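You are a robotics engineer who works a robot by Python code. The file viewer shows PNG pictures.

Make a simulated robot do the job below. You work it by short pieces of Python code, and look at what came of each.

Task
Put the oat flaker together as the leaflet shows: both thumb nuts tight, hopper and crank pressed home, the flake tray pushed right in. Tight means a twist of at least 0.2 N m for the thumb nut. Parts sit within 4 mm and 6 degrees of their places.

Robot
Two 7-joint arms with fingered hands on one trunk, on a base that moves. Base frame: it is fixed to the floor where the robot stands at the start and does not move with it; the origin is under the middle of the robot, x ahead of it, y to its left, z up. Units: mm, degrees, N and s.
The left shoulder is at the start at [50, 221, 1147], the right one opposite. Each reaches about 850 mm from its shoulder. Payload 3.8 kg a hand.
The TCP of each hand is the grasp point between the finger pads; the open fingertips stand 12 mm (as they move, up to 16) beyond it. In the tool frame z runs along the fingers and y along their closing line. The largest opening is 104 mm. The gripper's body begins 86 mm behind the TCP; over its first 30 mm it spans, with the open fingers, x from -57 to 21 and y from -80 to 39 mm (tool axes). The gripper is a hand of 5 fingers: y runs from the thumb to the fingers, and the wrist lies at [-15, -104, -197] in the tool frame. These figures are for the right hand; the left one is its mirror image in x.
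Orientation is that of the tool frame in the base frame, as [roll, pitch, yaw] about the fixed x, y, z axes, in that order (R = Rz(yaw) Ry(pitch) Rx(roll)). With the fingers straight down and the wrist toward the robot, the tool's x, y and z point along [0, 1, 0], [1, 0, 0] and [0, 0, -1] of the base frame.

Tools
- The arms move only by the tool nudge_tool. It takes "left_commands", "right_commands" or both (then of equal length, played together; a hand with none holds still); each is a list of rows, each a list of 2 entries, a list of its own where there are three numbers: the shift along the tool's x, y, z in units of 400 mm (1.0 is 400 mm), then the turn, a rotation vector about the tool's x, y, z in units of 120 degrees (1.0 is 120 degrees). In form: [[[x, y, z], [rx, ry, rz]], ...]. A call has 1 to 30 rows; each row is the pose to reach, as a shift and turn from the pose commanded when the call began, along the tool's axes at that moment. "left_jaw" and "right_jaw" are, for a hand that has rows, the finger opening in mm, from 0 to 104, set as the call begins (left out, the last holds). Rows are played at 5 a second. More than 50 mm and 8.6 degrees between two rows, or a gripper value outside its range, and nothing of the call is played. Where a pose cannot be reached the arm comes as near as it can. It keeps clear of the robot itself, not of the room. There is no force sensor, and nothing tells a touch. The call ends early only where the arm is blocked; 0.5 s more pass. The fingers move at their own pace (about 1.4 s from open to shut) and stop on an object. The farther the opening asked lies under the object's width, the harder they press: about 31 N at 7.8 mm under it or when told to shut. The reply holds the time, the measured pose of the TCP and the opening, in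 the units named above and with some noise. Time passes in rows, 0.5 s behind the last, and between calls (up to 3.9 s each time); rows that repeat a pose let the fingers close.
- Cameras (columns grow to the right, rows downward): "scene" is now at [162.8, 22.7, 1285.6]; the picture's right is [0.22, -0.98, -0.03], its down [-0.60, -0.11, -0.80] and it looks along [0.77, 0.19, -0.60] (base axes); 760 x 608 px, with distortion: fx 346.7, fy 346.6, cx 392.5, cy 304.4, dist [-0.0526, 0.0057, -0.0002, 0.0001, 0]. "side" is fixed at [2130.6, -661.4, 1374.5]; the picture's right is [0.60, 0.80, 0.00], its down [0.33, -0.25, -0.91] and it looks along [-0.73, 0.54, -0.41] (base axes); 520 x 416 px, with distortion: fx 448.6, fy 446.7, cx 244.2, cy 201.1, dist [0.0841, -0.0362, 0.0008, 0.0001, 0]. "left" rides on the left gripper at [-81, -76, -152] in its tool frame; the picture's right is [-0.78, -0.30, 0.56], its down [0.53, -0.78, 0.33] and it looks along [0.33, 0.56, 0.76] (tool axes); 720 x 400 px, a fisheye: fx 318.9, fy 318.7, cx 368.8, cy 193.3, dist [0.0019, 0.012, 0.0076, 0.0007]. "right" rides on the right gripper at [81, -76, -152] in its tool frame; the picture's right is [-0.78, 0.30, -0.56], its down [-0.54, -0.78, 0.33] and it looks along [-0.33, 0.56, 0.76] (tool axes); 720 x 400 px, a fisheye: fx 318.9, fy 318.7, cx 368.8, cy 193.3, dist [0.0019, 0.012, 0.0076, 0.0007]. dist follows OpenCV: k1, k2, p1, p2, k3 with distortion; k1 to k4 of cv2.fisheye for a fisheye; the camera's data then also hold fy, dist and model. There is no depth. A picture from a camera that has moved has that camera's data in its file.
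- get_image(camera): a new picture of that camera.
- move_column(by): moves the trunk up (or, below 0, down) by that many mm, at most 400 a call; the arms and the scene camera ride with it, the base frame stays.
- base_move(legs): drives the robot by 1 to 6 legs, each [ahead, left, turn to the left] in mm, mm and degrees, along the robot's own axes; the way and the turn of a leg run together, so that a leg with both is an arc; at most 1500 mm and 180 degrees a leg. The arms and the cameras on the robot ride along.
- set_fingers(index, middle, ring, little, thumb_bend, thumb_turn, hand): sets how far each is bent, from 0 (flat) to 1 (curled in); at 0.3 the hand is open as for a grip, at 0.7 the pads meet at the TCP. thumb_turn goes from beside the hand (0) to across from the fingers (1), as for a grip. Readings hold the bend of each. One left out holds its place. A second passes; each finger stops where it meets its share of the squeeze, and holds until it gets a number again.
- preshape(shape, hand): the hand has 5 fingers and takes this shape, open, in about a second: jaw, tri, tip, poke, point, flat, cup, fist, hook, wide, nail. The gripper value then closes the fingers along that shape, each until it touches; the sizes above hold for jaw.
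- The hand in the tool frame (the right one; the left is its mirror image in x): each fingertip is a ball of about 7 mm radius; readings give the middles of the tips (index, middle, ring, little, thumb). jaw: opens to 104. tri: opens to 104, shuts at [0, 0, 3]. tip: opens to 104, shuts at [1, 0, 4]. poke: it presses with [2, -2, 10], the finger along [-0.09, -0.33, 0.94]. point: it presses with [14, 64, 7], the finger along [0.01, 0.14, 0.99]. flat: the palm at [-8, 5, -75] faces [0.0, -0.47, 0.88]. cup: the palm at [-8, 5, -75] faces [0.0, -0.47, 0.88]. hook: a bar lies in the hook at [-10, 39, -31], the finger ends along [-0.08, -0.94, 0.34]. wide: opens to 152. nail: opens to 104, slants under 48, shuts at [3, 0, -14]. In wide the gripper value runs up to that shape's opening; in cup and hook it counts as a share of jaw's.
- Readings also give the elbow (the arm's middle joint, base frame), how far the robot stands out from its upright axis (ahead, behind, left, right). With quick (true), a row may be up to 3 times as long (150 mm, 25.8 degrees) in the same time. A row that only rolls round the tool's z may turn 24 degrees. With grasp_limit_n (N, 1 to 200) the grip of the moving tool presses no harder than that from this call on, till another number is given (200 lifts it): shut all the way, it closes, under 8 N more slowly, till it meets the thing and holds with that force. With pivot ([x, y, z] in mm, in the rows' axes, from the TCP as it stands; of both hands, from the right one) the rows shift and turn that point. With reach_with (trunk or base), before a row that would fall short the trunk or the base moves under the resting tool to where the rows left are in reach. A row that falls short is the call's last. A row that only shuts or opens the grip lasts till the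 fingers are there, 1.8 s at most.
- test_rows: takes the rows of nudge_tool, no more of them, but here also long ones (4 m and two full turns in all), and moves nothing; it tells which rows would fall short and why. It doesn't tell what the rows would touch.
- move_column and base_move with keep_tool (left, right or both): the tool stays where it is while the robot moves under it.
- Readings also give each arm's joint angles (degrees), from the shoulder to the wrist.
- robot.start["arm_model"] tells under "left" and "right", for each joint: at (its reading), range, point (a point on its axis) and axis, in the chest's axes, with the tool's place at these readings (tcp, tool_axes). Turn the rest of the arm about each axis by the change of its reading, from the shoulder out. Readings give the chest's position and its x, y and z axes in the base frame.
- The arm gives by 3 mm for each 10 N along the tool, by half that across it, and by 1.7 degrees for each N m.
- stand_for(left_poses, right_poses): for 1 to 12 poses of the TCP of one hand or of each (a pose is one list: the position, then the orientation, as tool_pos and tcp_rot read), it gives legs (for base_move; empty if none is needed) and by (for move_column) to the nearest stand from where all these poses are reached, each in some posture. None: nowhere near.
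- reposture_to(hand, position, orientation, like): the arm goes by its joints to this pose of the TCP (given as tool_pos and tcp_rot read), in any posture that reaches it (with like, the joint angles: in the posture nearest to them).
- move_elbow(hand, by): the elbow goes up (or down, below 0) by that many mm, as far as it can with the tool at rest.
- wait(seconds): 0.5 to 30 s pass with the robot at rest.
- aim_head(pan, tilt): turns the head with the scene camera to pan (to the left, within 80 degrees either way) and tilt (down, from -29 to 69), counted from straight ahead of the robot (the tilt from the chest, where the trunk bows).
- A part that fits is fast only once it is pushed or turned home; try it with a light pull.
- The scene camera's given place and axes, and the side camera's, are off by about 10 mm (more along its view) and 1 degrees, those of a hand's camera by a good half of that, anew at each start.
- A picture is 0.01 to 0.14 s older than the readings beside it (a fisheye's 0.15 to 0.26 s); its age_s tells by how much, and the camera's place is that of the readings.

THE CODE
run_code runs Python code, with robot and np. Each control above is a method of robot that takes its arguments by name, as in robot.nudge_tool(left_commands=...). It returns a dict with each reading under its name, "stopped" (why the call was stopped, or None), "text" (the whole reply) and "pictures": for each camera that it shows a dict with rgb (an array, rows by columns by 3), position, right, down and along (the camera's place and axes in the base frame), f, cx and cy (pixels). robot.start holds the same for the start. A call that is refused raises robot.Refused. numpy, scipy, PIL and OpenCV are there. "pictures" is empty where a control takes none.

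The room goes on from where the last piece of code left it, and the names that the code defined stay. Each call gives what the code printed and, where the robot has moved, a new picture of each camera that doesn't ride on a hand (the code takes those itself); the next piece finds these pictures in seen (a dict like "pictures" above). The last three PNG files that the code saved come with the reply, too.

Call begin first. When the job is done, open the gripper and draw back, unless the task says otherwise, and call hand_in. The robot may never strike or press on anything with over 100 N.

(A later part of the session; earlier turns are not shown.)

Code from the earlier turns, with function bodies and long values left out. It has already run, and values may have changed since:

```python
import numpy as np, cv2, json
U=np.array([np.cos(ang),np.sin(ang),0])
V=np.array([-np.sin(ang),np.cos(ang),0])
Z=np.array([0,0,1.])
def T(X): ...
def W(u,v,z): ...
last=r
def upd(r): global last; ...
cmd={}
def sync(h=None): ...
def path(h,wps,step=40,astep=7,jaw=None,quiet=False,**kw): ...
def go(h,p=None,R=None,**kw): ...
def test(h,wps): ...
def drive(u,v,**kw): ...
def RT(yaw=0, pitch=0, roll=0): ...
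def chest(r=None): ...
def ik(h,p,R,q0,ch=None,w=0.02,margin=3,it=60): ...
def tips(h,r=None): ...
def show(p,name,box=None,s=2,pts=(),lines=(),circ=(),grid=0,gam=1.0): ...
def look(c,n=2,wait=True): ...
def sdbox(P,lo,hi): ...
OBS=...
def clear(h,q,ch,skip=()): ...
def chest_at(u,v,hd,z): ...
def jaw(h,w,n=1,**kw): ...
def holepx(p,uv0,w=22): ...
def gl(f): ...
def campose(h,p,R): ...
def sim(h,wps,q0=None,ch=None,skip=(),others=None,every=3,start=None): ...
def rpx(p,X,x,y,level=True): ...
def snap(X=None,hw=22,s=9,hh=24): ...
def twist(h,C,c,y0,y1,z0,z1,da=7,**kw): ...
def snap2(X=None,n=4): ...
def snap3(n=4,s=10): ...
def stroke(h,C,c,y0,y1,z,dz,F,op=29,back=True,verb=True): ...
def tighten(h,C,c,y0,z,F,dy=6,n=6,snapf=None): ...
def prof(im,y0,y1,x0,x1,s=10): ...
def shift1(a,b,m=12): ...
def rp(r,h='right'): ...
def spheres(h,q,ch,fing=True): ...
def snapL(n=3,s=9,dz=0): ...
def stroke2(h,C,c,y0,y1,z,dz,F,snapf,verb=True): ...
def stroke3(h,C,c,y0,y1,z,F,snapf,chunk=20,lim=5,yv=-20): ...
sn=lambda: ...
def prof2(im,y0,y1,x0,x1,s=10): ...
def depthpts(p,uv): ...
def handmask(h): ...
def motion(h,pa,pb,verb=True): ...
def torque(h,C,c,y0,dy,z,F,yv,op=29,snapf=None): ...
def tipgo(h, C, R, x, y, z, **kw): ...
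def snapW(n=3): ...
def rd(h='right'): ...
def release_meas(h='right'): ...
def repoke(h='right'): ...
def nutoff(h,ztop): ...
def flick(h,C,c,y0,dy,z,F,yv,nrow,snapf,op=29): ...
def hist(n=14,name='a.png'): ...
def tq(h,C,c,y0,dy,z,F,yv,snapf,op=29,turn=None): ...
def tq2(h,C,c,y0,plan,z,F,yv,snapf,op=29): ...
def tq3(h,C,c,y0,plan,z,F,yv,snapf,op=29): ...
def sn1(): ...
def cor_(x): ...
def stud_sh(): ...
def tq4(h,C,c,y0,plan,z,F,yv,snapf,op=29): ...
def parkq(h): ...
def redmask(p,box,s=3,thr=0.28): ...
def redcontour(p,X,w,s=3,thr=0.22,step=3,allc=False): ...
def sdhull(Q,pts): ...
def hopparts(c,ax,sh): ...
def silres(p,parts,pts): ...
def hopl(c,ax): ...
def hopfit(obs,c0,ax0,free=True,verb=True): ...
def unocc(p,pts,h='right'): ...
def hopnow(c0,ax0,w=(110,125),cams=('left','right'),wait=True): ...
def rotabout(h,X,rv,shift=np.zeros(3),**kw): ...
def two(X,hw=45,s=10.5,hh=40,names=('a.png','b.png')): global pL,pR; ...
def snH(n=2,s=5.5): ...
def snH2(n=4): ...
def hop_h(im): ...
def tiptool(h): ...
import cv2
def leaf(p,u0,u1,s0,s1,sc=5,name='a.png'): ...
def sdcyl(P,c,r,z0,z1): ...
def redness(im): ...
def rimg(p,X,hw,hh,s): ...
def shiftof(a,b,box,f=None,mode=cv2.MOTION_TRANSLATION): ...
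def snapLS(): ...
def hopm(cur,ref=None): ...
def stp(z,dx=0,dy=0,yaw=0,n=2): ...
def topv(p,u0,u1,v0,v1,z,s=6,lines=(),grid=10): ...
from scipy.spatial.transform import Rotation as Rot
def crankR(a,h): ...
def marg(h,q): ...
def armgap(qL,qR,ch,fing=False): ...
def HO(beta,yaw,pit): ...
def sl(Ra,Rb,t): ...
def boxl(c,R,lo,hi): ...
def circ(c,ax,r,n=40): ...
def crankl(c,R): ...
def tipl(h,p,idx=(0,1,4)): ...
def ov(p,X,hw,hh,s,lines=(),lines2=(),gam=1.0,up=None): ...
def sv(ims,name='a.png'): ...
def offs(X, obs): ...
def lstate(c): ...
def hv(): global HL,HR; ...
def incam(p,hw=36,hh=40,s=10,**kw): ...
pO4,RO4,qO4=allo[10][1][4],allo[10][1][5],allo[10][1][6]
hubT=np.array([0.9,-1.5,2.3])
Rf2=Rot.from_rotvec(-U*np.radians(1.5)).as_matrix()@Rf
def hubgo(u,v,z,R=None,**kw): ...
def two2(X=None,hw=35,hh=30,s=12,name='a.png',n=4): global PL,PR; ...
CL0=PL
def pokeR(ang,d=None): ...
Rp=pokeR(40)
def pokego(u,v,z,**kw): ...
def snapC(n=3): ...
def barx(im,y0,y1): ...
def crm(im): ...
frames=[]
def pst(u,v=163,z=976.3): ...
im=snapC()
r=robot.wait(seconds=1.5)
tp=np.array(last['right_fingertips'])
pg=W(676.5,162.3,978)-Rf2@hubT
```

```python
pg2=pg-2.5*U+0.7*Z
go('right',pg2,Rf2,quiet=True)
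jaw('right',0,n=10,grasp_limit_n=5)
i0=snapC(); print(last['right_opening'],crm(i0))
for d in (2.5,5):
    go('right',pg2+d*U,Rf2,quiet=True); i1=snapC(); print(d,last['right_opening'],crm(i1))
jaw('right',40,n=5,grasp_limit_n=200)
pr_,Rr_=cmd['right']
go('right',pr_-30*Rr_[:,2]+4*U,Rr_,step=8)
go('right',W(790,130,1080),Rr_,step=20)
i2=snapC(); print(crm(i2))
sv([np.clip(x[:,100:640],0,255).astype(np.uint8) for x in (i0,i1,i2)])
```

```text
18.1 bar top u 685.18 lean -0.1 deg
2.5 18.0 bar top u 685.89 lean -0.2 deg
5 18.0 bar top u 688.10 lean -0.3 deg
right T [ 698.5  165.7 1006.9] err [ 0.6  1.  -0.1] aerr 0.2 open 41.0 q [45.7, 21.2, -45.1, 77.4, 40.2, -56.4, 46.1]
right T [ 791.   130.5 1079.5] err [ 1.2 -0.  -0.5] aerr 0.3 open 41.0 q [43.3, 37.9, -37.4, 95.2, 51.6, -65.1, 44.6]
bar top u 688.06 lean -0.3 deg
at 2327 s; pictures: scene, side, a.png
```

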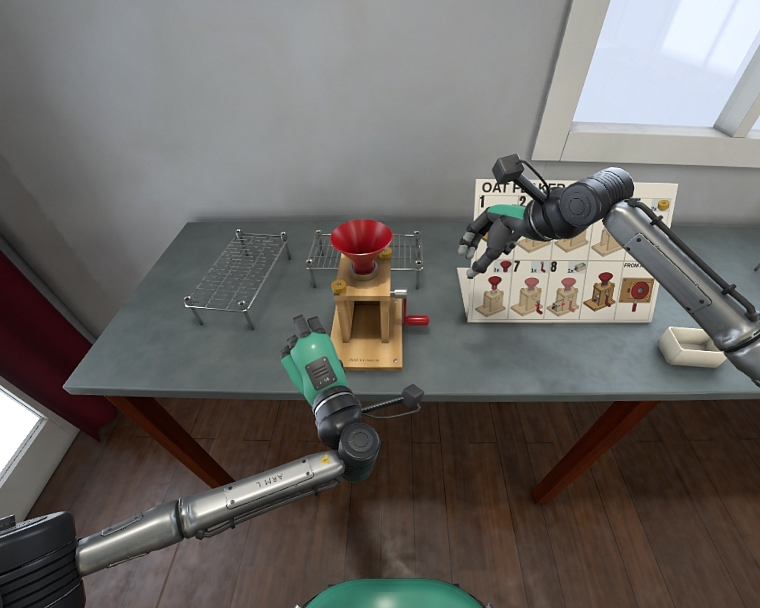

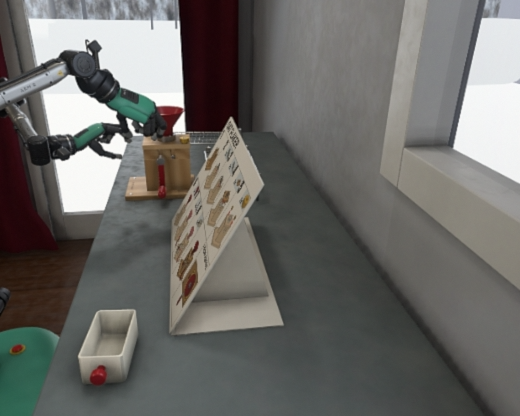

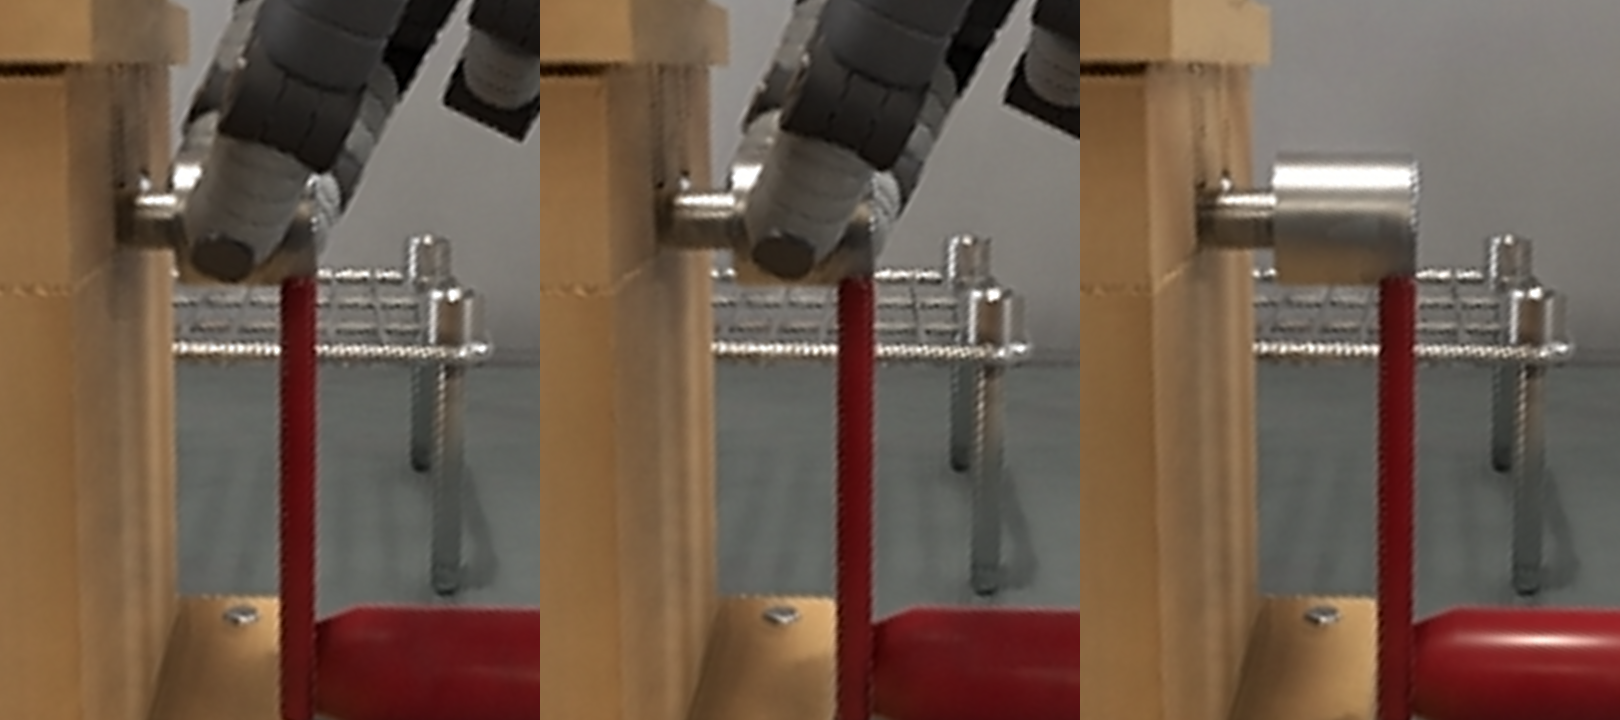

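```python
PLn=look('left',n=6)
X=W(620,150,976)
sv(np.vstack([ov(p,X,80,28,10,gam=0.6) for p in (CL0,PLn)]))
```

```text
at 2328 s; pictures: scene, side, a.png
```

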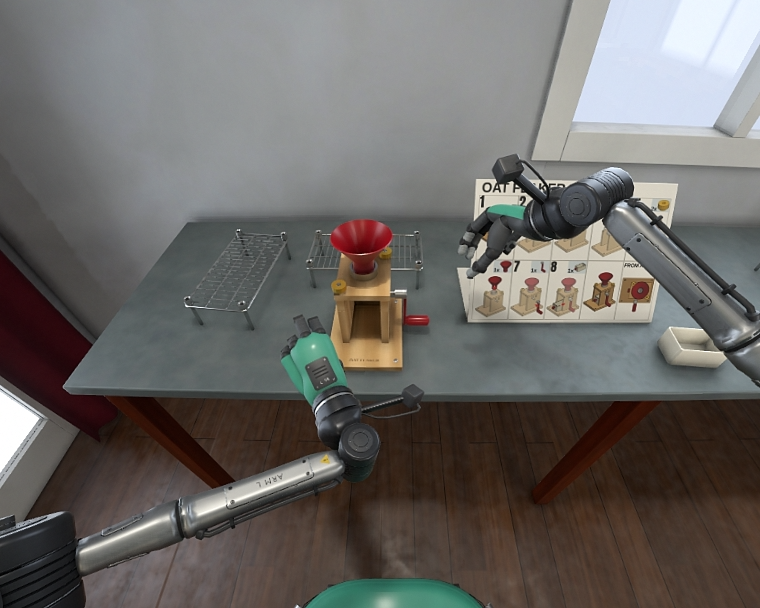

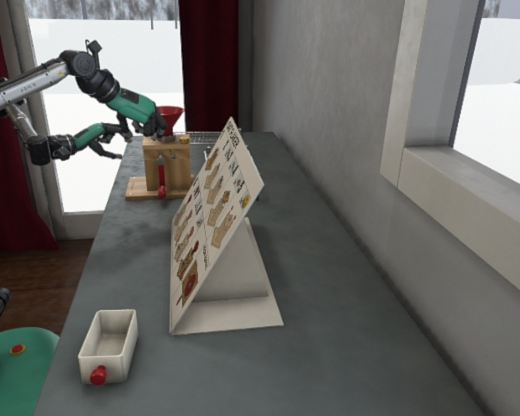

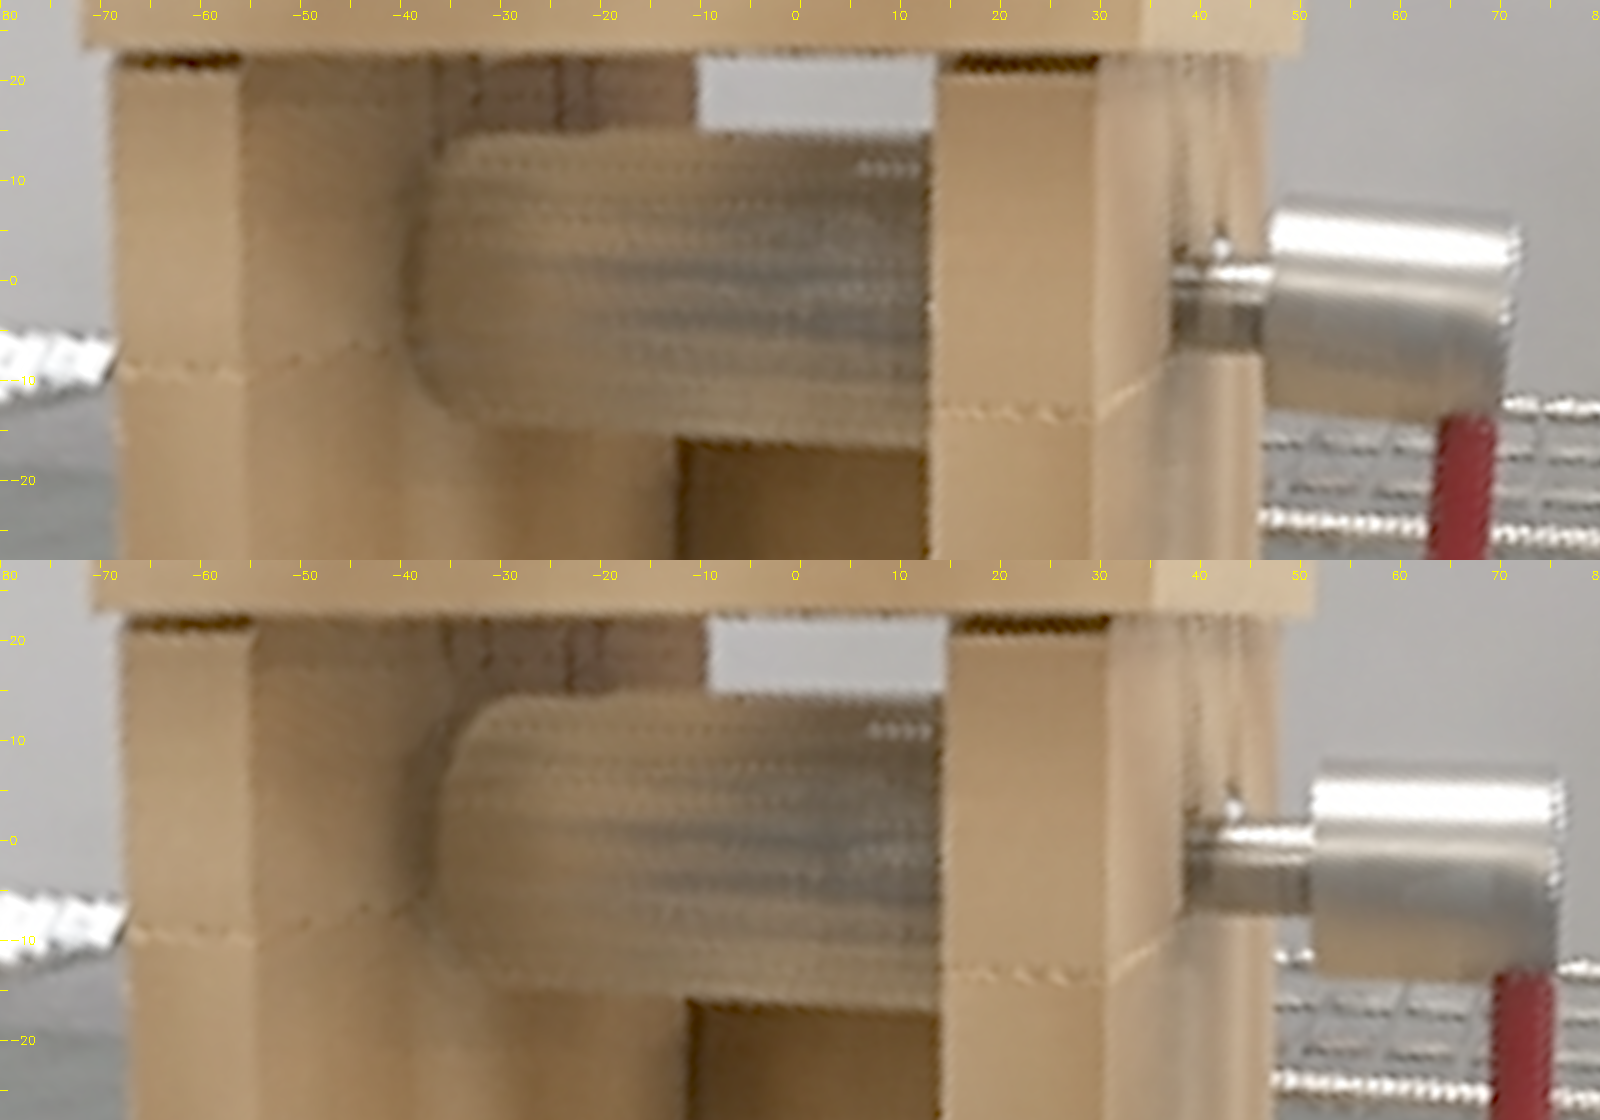

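```python
OBS['crank']=lambda P: np.minimum(sdbox(P,(655,150,885),(694,176,988)),sdbox(P,(680,150,885),(740,176,912)))
path('left',[(W(490,40,990),RO4),(W(470,10,1050),sl(RT(-10,10),RO4,0.5)),(W(430,40,1130),RT(-10,15))],step=30)
parkq('left')
def trayR(yaw,th):  # closing across the tray, hand leaning to the knob end by th
    return Rot.from_rotvec(Z*np.radians(yaw)).as_matrix()@Rot.from_rotvec(V*np.radians(th)).as_matrix()@RT(0,0)
print(np.round(T(W(0,0,0)+trayR(0,20)[:,2]),2))
ch=chest(); qn=np.array(last['right_joint angles'])
q,er=ik('right',W(1298,103,897),trayR(-5,18),qn,ch); print('pick',np.round(q),er,clear('right',q,ch,skip=('tray','table')))
for bu,bv,hd in ((674,-444,0),(500,-420,0),(400,-420,0),(400,-400,-25),(500,-400,-25)):
    chx=chest_at(bu,bv,hd,1327); qq=q.copy()
    for yaw in (-5,-30,-60,-90):
        qq,er=ik('right',W(608.4,85,915),trayR(yaw,18),qq,chx)
    print((bu,bv,hd),np.round(qq),round(er,2),clear('right',qq,chx,skip=('table',)))
```

```text
left T [ 429.5   42.7 1131.7] err [0.8 2.6 1.7] aerr 0.3 open 35.1 q [47.7, 74.8, -49.8, 125.9, 46.1, -54.1, 46.1]
left clear (133, 'hopper', 'finger')
left T [ 451.7   42.6 1248.2] q [40.3, 77.7, -31.9, 136.5, 34.0, -52.7, 57.5] elbow [ 169.  -369.5 1279.6]
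[-0.3 -0.  -0.9]
pick [ 51.  46. -14.  11.  83. -51. -52.] 36.73111087741165 (78, 'leaf', 'finger')
(674, -444, 0) [ 63. -20. -89.  34.  34. -96. 155.] 13.72 (15, 'flaker', 'finger')
(500, -420, 0) [  23.   -7.  -30.   78.  -36. -103.  118.] 0.01 (11, 'flaker', 'finger')
(400, -420, 0) [ 17.   1. -20.  88. -35. -98. 108.] 0.01 (11, 'flaker', 'finger')
(400, -400, -25) [ 27. -15. -37.  67. -35. -90. 108.] 0.01 (11, 'flaker', 'finger')
(500, -400, -25) [ 36. -20. -56.  55. -22. -97. 124.] 0.03 (11, 'flaker', 'finger')
at 2332 s; pictures: scene, side
```

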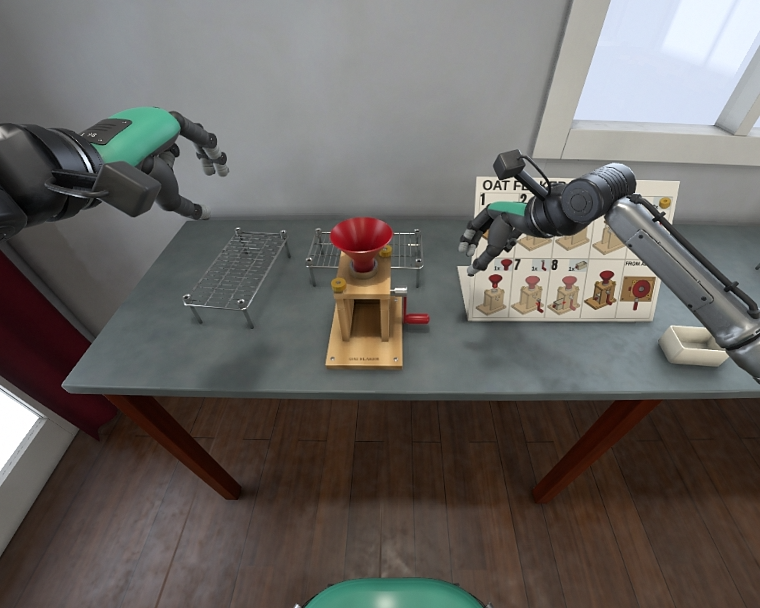

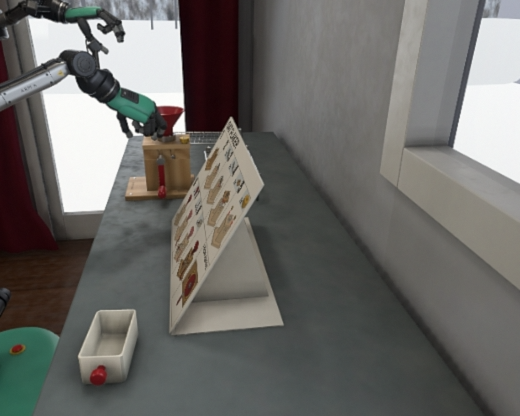

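```python
qn=np.array(last['left_joint angles'])
for th in (20,30,40):
  for bu,bv in ((1450,-420),(1580,-420)):
    chx=chest_at(bu,bv,0,1327)
    q,er=ik('left',W(1298,103,897),trayR(-5,th),np.array([25,20,-45,90,0,-80,70.]),chx); print(th,'pick',(bu,bv),np.round(q),round(er,2),clear('left',q,chx,skip=('tray','table')))
  for bu,bv in ((674,-444),(800,-420)):
    chx=chest_at(bu,bv,0,1327); qq=q.copy()
    for yaw in (-5,-30,-60,-90):
        qq,er=ik('left',W(608.4,80,915),trayR(yaw,th),qq,chx)
    print(th,'place',(bu,bv),np.round(qq),round(er,2),clear('left',qq,chx,skip=('table',)))
```

```text
20 pick (1450, -420) [ 34.  27. -55.  91.   3. -75.  41.] 0.0 (67, 'leaf', 'finger')
20 pick (1580, -420) [ 29.  44. -48.  94.  13. -63.  35.] 0.01 (67, 'leaf', 'finger')
20 place (674, -444) [ 43.  33. -58.  82.  74. -50. -67.] 0.02 (-2, 'flaker', 'finger')
20 place (800, -420) [ 35.  49. -49.  87.  88. -52. -81.] 0.02 (-2, 'flaker', 'finger')
30 pick (1450, -420) [ 36.  24. -60.  87.  -4. -81.  40.] 0.0 (68, 'leaf', 'finger')
30 pick (1580, -420) [ 31.  41. -53.  93.   3. -70.  36.] 0.01 (68, 'leaf', 'finger')
30 place (674, -444) [ 46.  39. -68.  89.  70. -36. -62.] 0.04 (9, 'flaker', 'finger')
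30 place (800, -420) [ 33.  54. -53.  94.  87. -38. -84.] 0.04 (9, 'flaker', 'finger')
40 pick (1450, -420) [ 38.  20. -64.  82. -11. -86.  38.] 0.0 (68, 'leaf', 'finger')
40 pick (1580, -420) [ 33.  38. -58.  91.  -6. -76.  35.] 0.0 (68, 'leaf', 'finger')
40 place (674, -444) [  76.   41. -113.   93.   25.  -10.    1.] 0.03 (17, 'flaker', 'finger')
40 place (800, -420) [ 30.  58. -56.  98.  85. -25. -88.] 0.08 (17, 'flaker', 'finger')
at 2332 s; pictures: none, as the robot has not moved
```

```python
go('right',W(830,80,1160),RT(10,20))
parkq('right')
drive(1450,-430)
sync()
r=robot.aim_head(pan=10,tilt=48); upd(r)
TS=look('scene',n=4); show(TS,'s.png')
sv(topv(TS,1200,1400,40,170,907,s=6))
```

```text
right T [ 831.8   78.  1158.4] err [ 0.6 -2.6 -1.6] aerr 0.4 open 41.0 q [41.8, 52.9, -38.9, 123.8, 31.6, -69.8, 45.1]
right clear (172, 'hopper', 'finger')
right T [ 879.    49.7 1246.3] q [30.2, 74.5, -22.0, 136.4, 33.8, -53.6, 54.1] elbow [1169.5 -352.1 1263.7]
robot [1460.8 -431.6] 61.7
at 2341 s; pictures: scene, side, s.png, a.png
```

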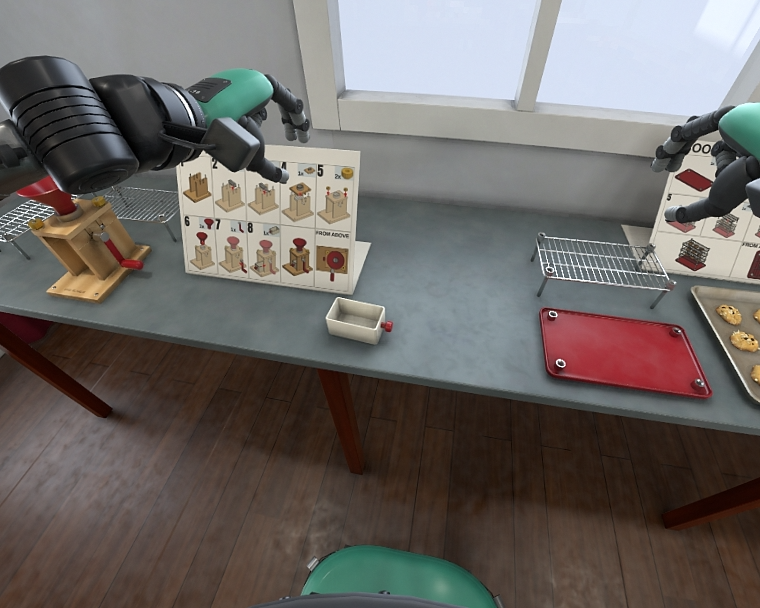

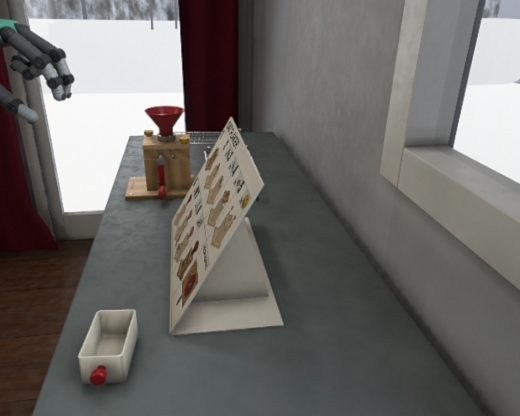

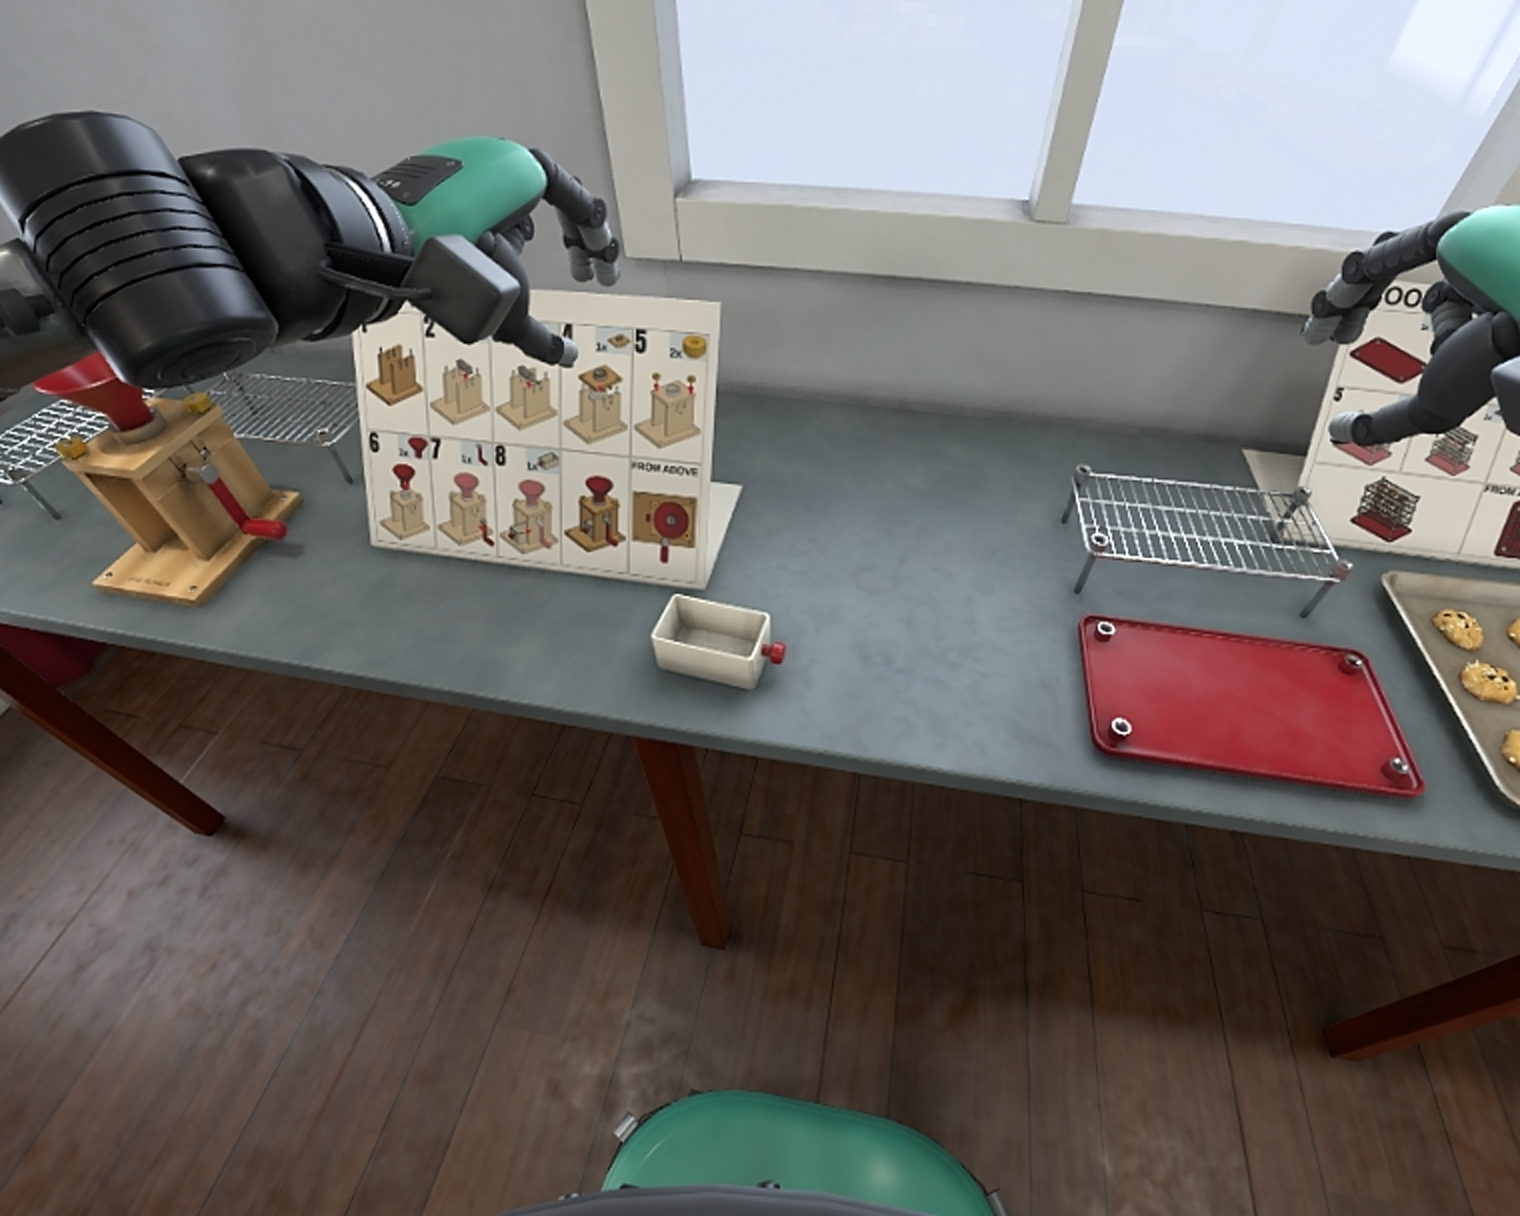

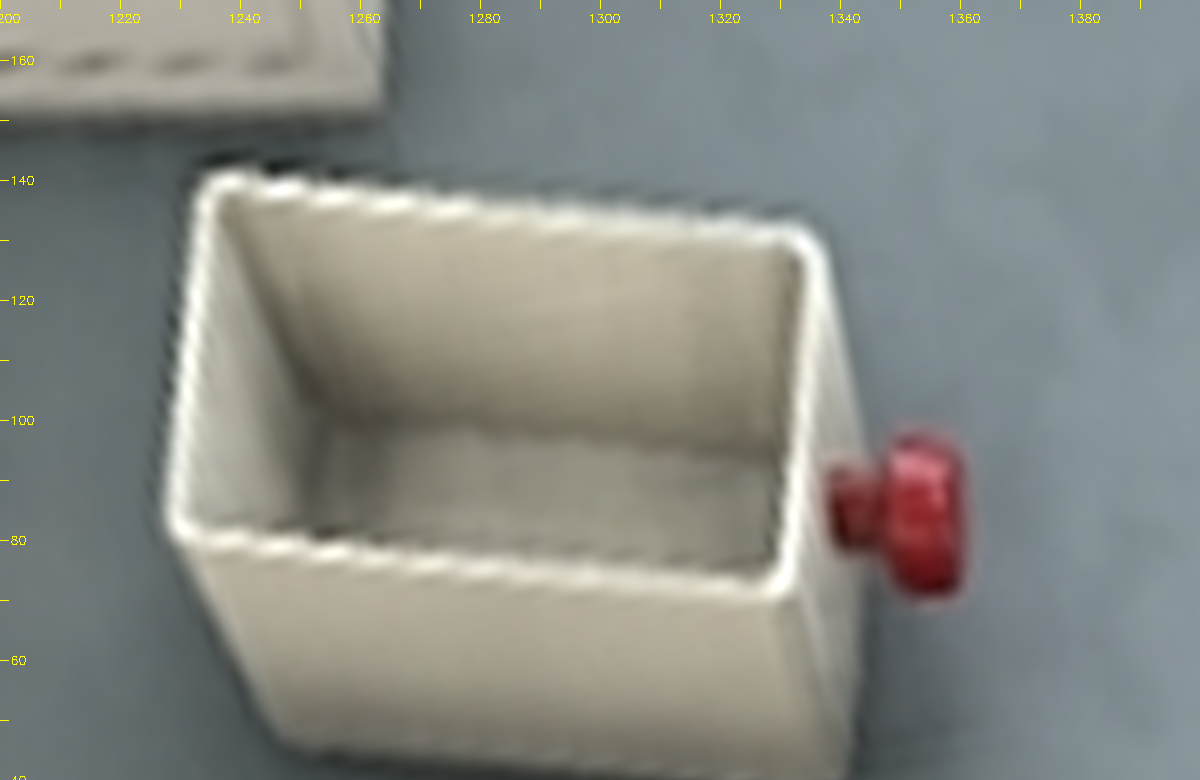

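```python
r=robot.preshape(shape='tri',hand='left'); upd(r)
jaw('left',84,n=4,grasp_limit_n=18)
Rt=trayR(-5.5,30); pt=W(1298,104,893)
wps=[(W(1270,70,1120),sl(cmd['left'][1],Rt,0.6)),(pt+70*Z,Rt)]
sim('left',wps+[(pt,Rt)],skip=('tray','table')); print(test('left',wps+[(pt,Rt)]))
path('left',wps,step=30)
T1=look('left',n=4); show(T1,'l.png')
sv(topv(T1,1200,1400,40,170,907,s=6))
```

```text
0 [1249.   60. 1222.] [ 41.  70. -35. 135.  31. -61.  53.] 0.0 (259, 'leaf', 'finger')  elb [ 968. -331. 1255.]
3 [1265.   67. 1146.] [ 46.  55. -48. 128.  23. -80.  45.] 0.0 (210, 'leaf', 'finger')  elb [1011. -275. 1211.]
6 [1279.   81. 1068.] [ 48.  44. -58. 116.  15. -86.  42.] 0.0 (157, 'gusset', 'finger')  elb [1053. -244. 1183.]
9 [1293.   98.  989.] [ 48.  33. -65. 100.   9. -86.  41.] 0.0 (109, 'leaf', 'finger')  elb [1099. -222. 1160.]
12 [1298.  104.  916.] [ 46.  27. -69.  87.   5. -80.  44.] 0.0 (75, 'leaf', 'finger')  elb [1127. -221. 1141.]
13 [1298.  104.  893.] [ 44.  26. -70.  83.   3. -77.  45.] 0.0 (65, 'leaf', 'finger')  elb [1133. -224. 1135.]
every row is in reach
left fingertips at the last pose, as now bent (base frame): [[1615.0, -472.0, 884.0], [1603.0, -465.0, 894.0], [1588.0, -516.0, 955.0], [1582.0, -513.0, 965.0], [1563.0, -536.0, 888.0]]
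left T [1296.   107.2  962.1] err [-0.2  3.8 -0.9] aerr 0.2 open 84.4 q [46.9, 28.8, -65.3, 92.4, 6.8, -85.1, 39.5]
at 2347 s; pictures: scene, side, l.png, a.png
```

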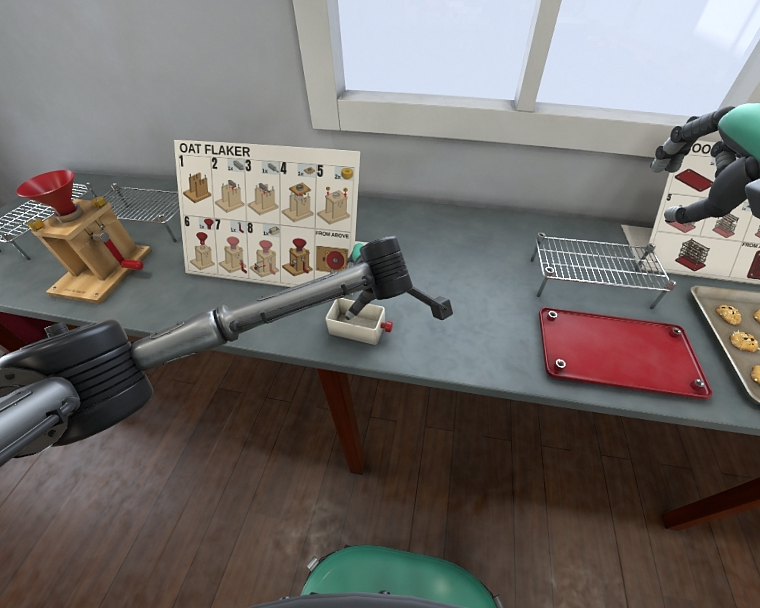

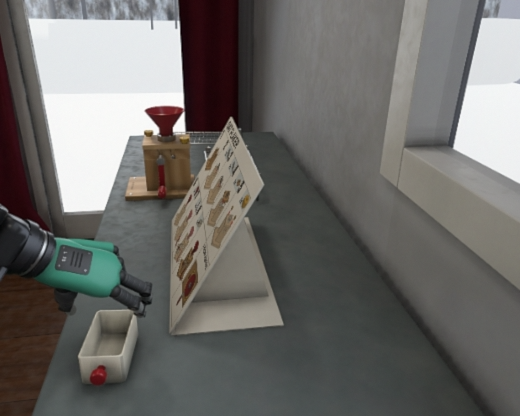

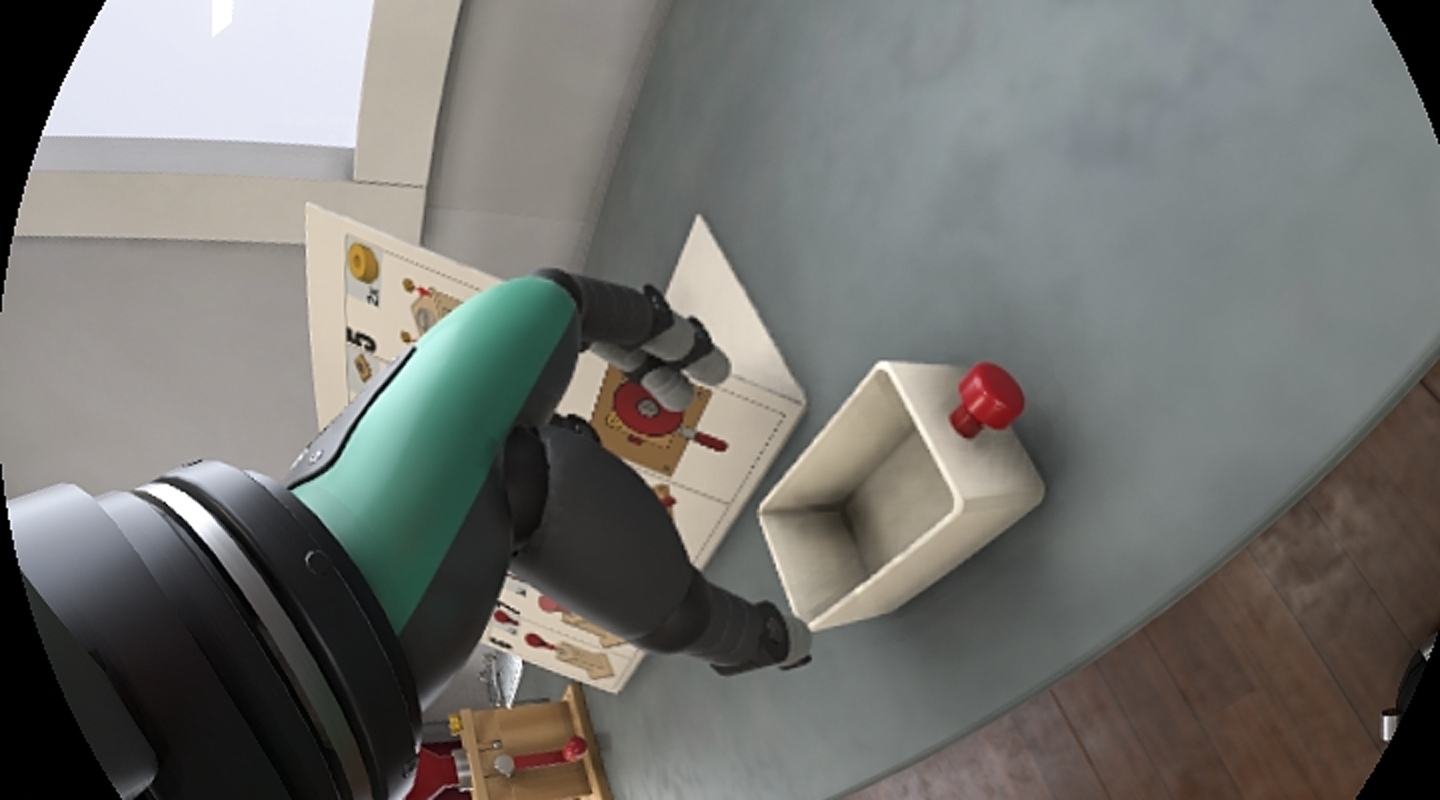

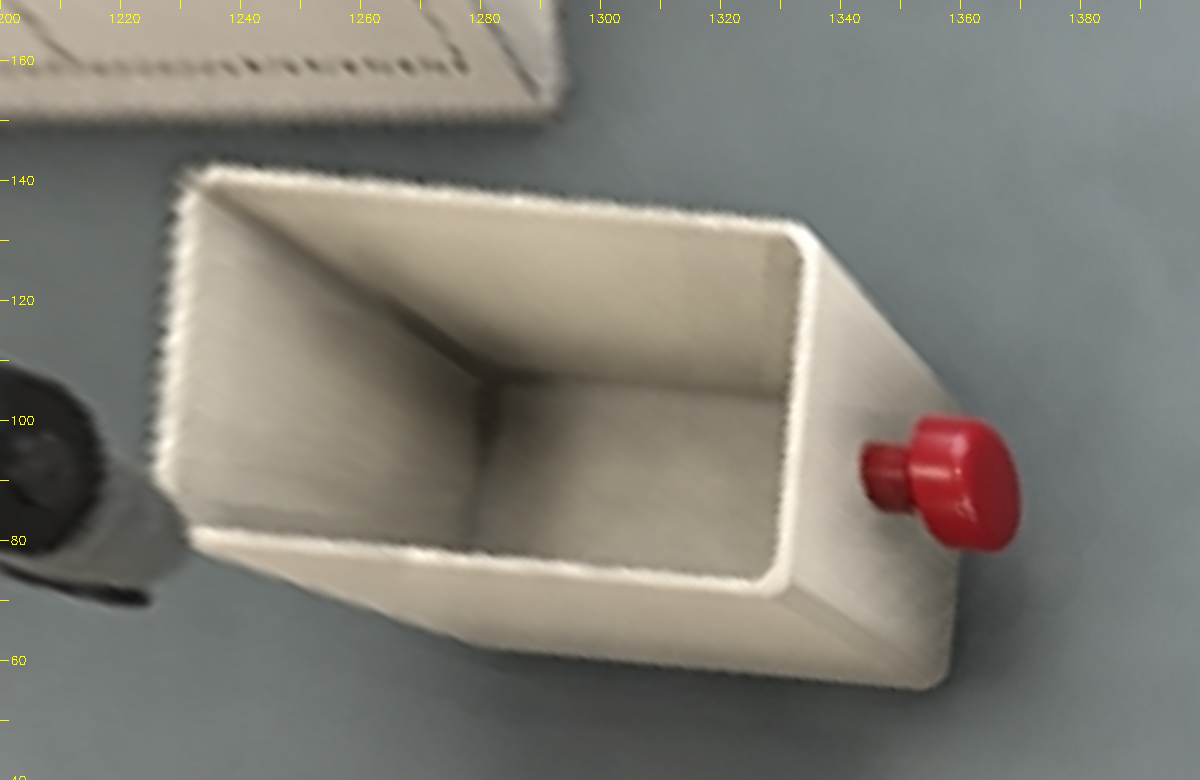

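```python
Rt=trayR(-5.3,30); pt=W(1299,102.5,894)
go('left',pt+30*Z,Rt,step=15); go('left',pt,Rt,step=10)
T2=look('left',n=4); show(T2,'l.png')
print(T(tips('left')))
show(look('side',n=4),'s.png',box=(30,250,190,410),s=6)
```

```text
left T [1296.9  102.6  924.7] err [-1.8  1.   0.7] aerr 0.3 open 84.4 q [45.1, 27.4, -67.9, 88.1, 4.5, -81.7, 42.8]
left T [1297.7  103.8  893.2] err [-0.6  1.7 -0.8] aerr 0.3 open 84.4 q [43.4, 25.8, -68.8, 83.7, 2.3, -78.0, 44.5]
[[1307.1  152.2  885.7]
 [1292.6  153.1  894.1]
 [1303.    96.7  953.8]
 [1297.3   95.9  965. ]
 [1291.5   54.2  890.9]]
at 2350 s; pictures: scene, side, l.png, s.png
```

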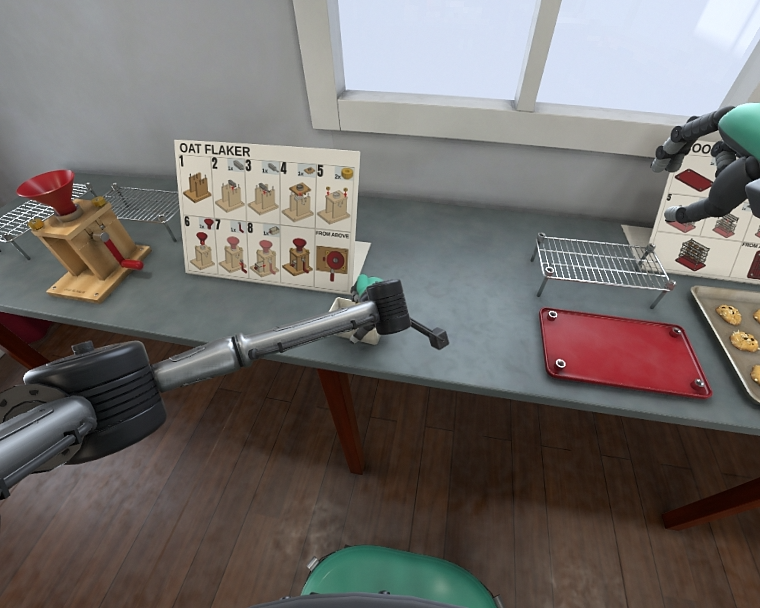

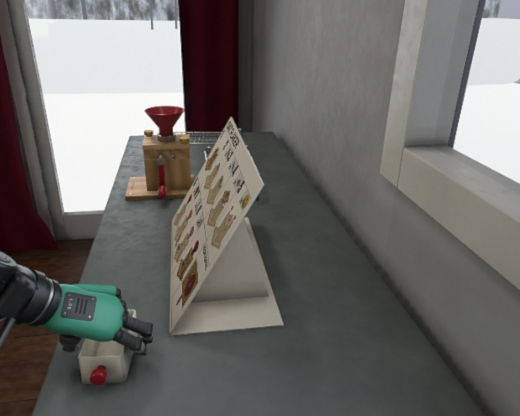

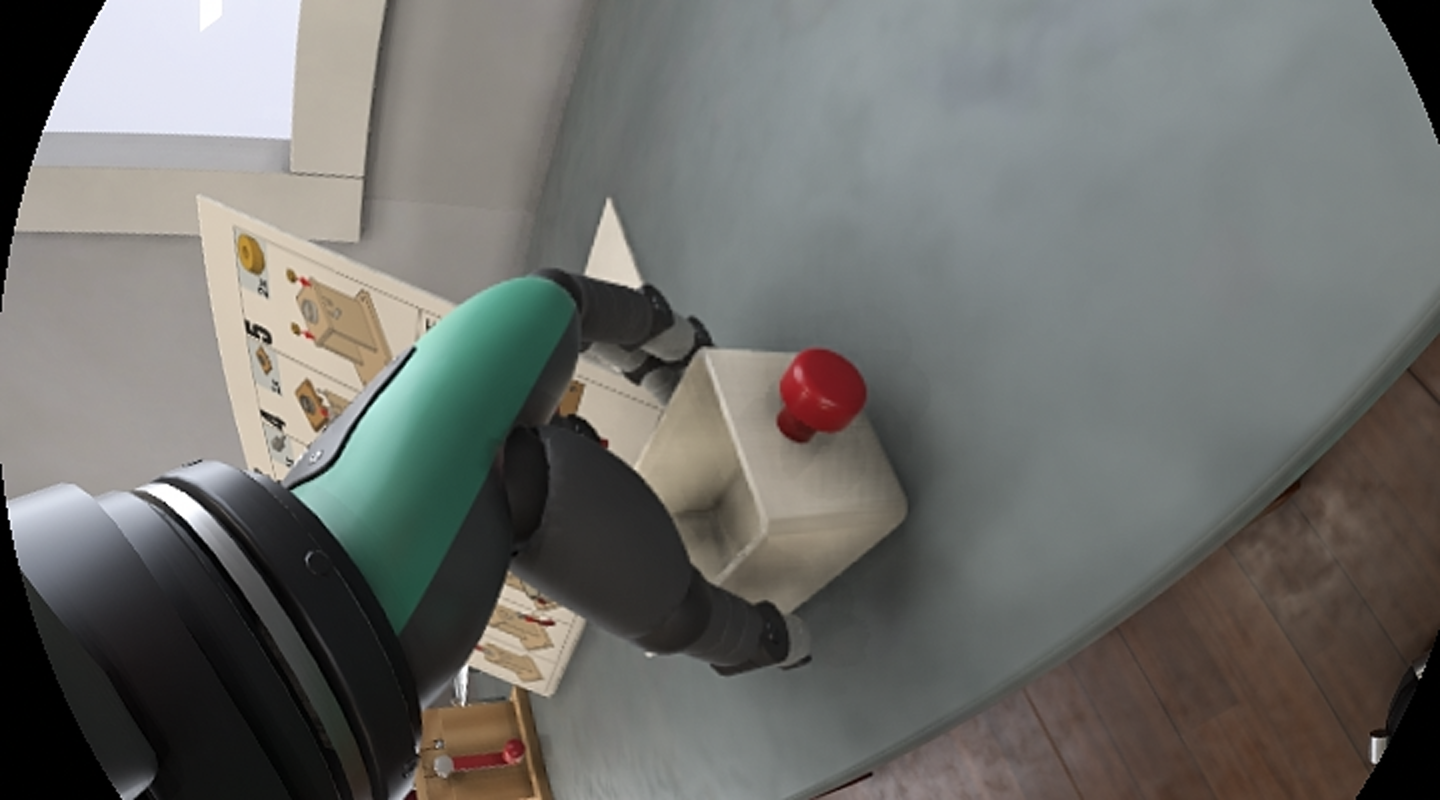

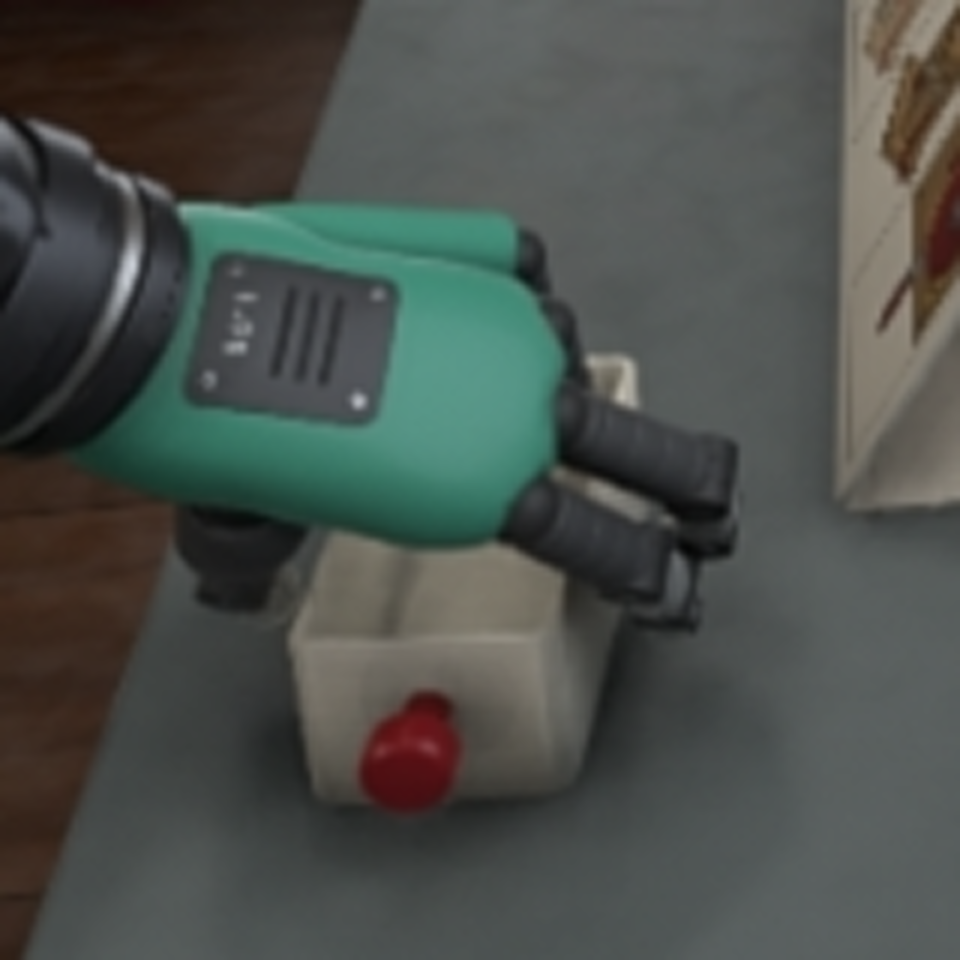

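```python
jaw('left',0,n=8,grasp_limit_n=15)
print(last['left_opening'],last['left_fingertips'])
T3=look('left',n=4)
go('left',pt+15*Z,Rt,step=5)
r=robot.wait(seconds=2); upd(r)
T4=look('left',n=4)
print(last['left_opening'],last['left_fingertips'])
sv([cv2.resize(np.ascontiguousarray(c['rgb'][150:340,300:470]).astype(np.uint8),None,fx=5,fy=5,interpolation=cv2.INTER_CUBIC) for c in (T3,T4)])
show(look('side',n=4),'s.png',box=(30,250,190,410),s=6)
```

```text
54.6 [[-8.1, 31.2, 4.0], [9.2, 33.2, 3.9], [25.7, -5.0, -65.2], [37.1, -5.3, -70.5], [-0.3, -39.9, 2.9]]
left T [1295.5  103.5  908.9] err [-2.6  2.5 -0.1] aerr 0.2 open 54.6 q [44.0, 26.8, -67.9, 86.1, 3.2, -79.7, 43.4]
54.6 [[-8.1, 31.2, 4.0], [9.2, 33.2, 3.9], [24.9, -4.2, -66.0], [36.9, -5.5, -70.4], [-0.3, -39.9, 2.9]]
at 2358 s; pictures: scene, side, a.png, s.png
```

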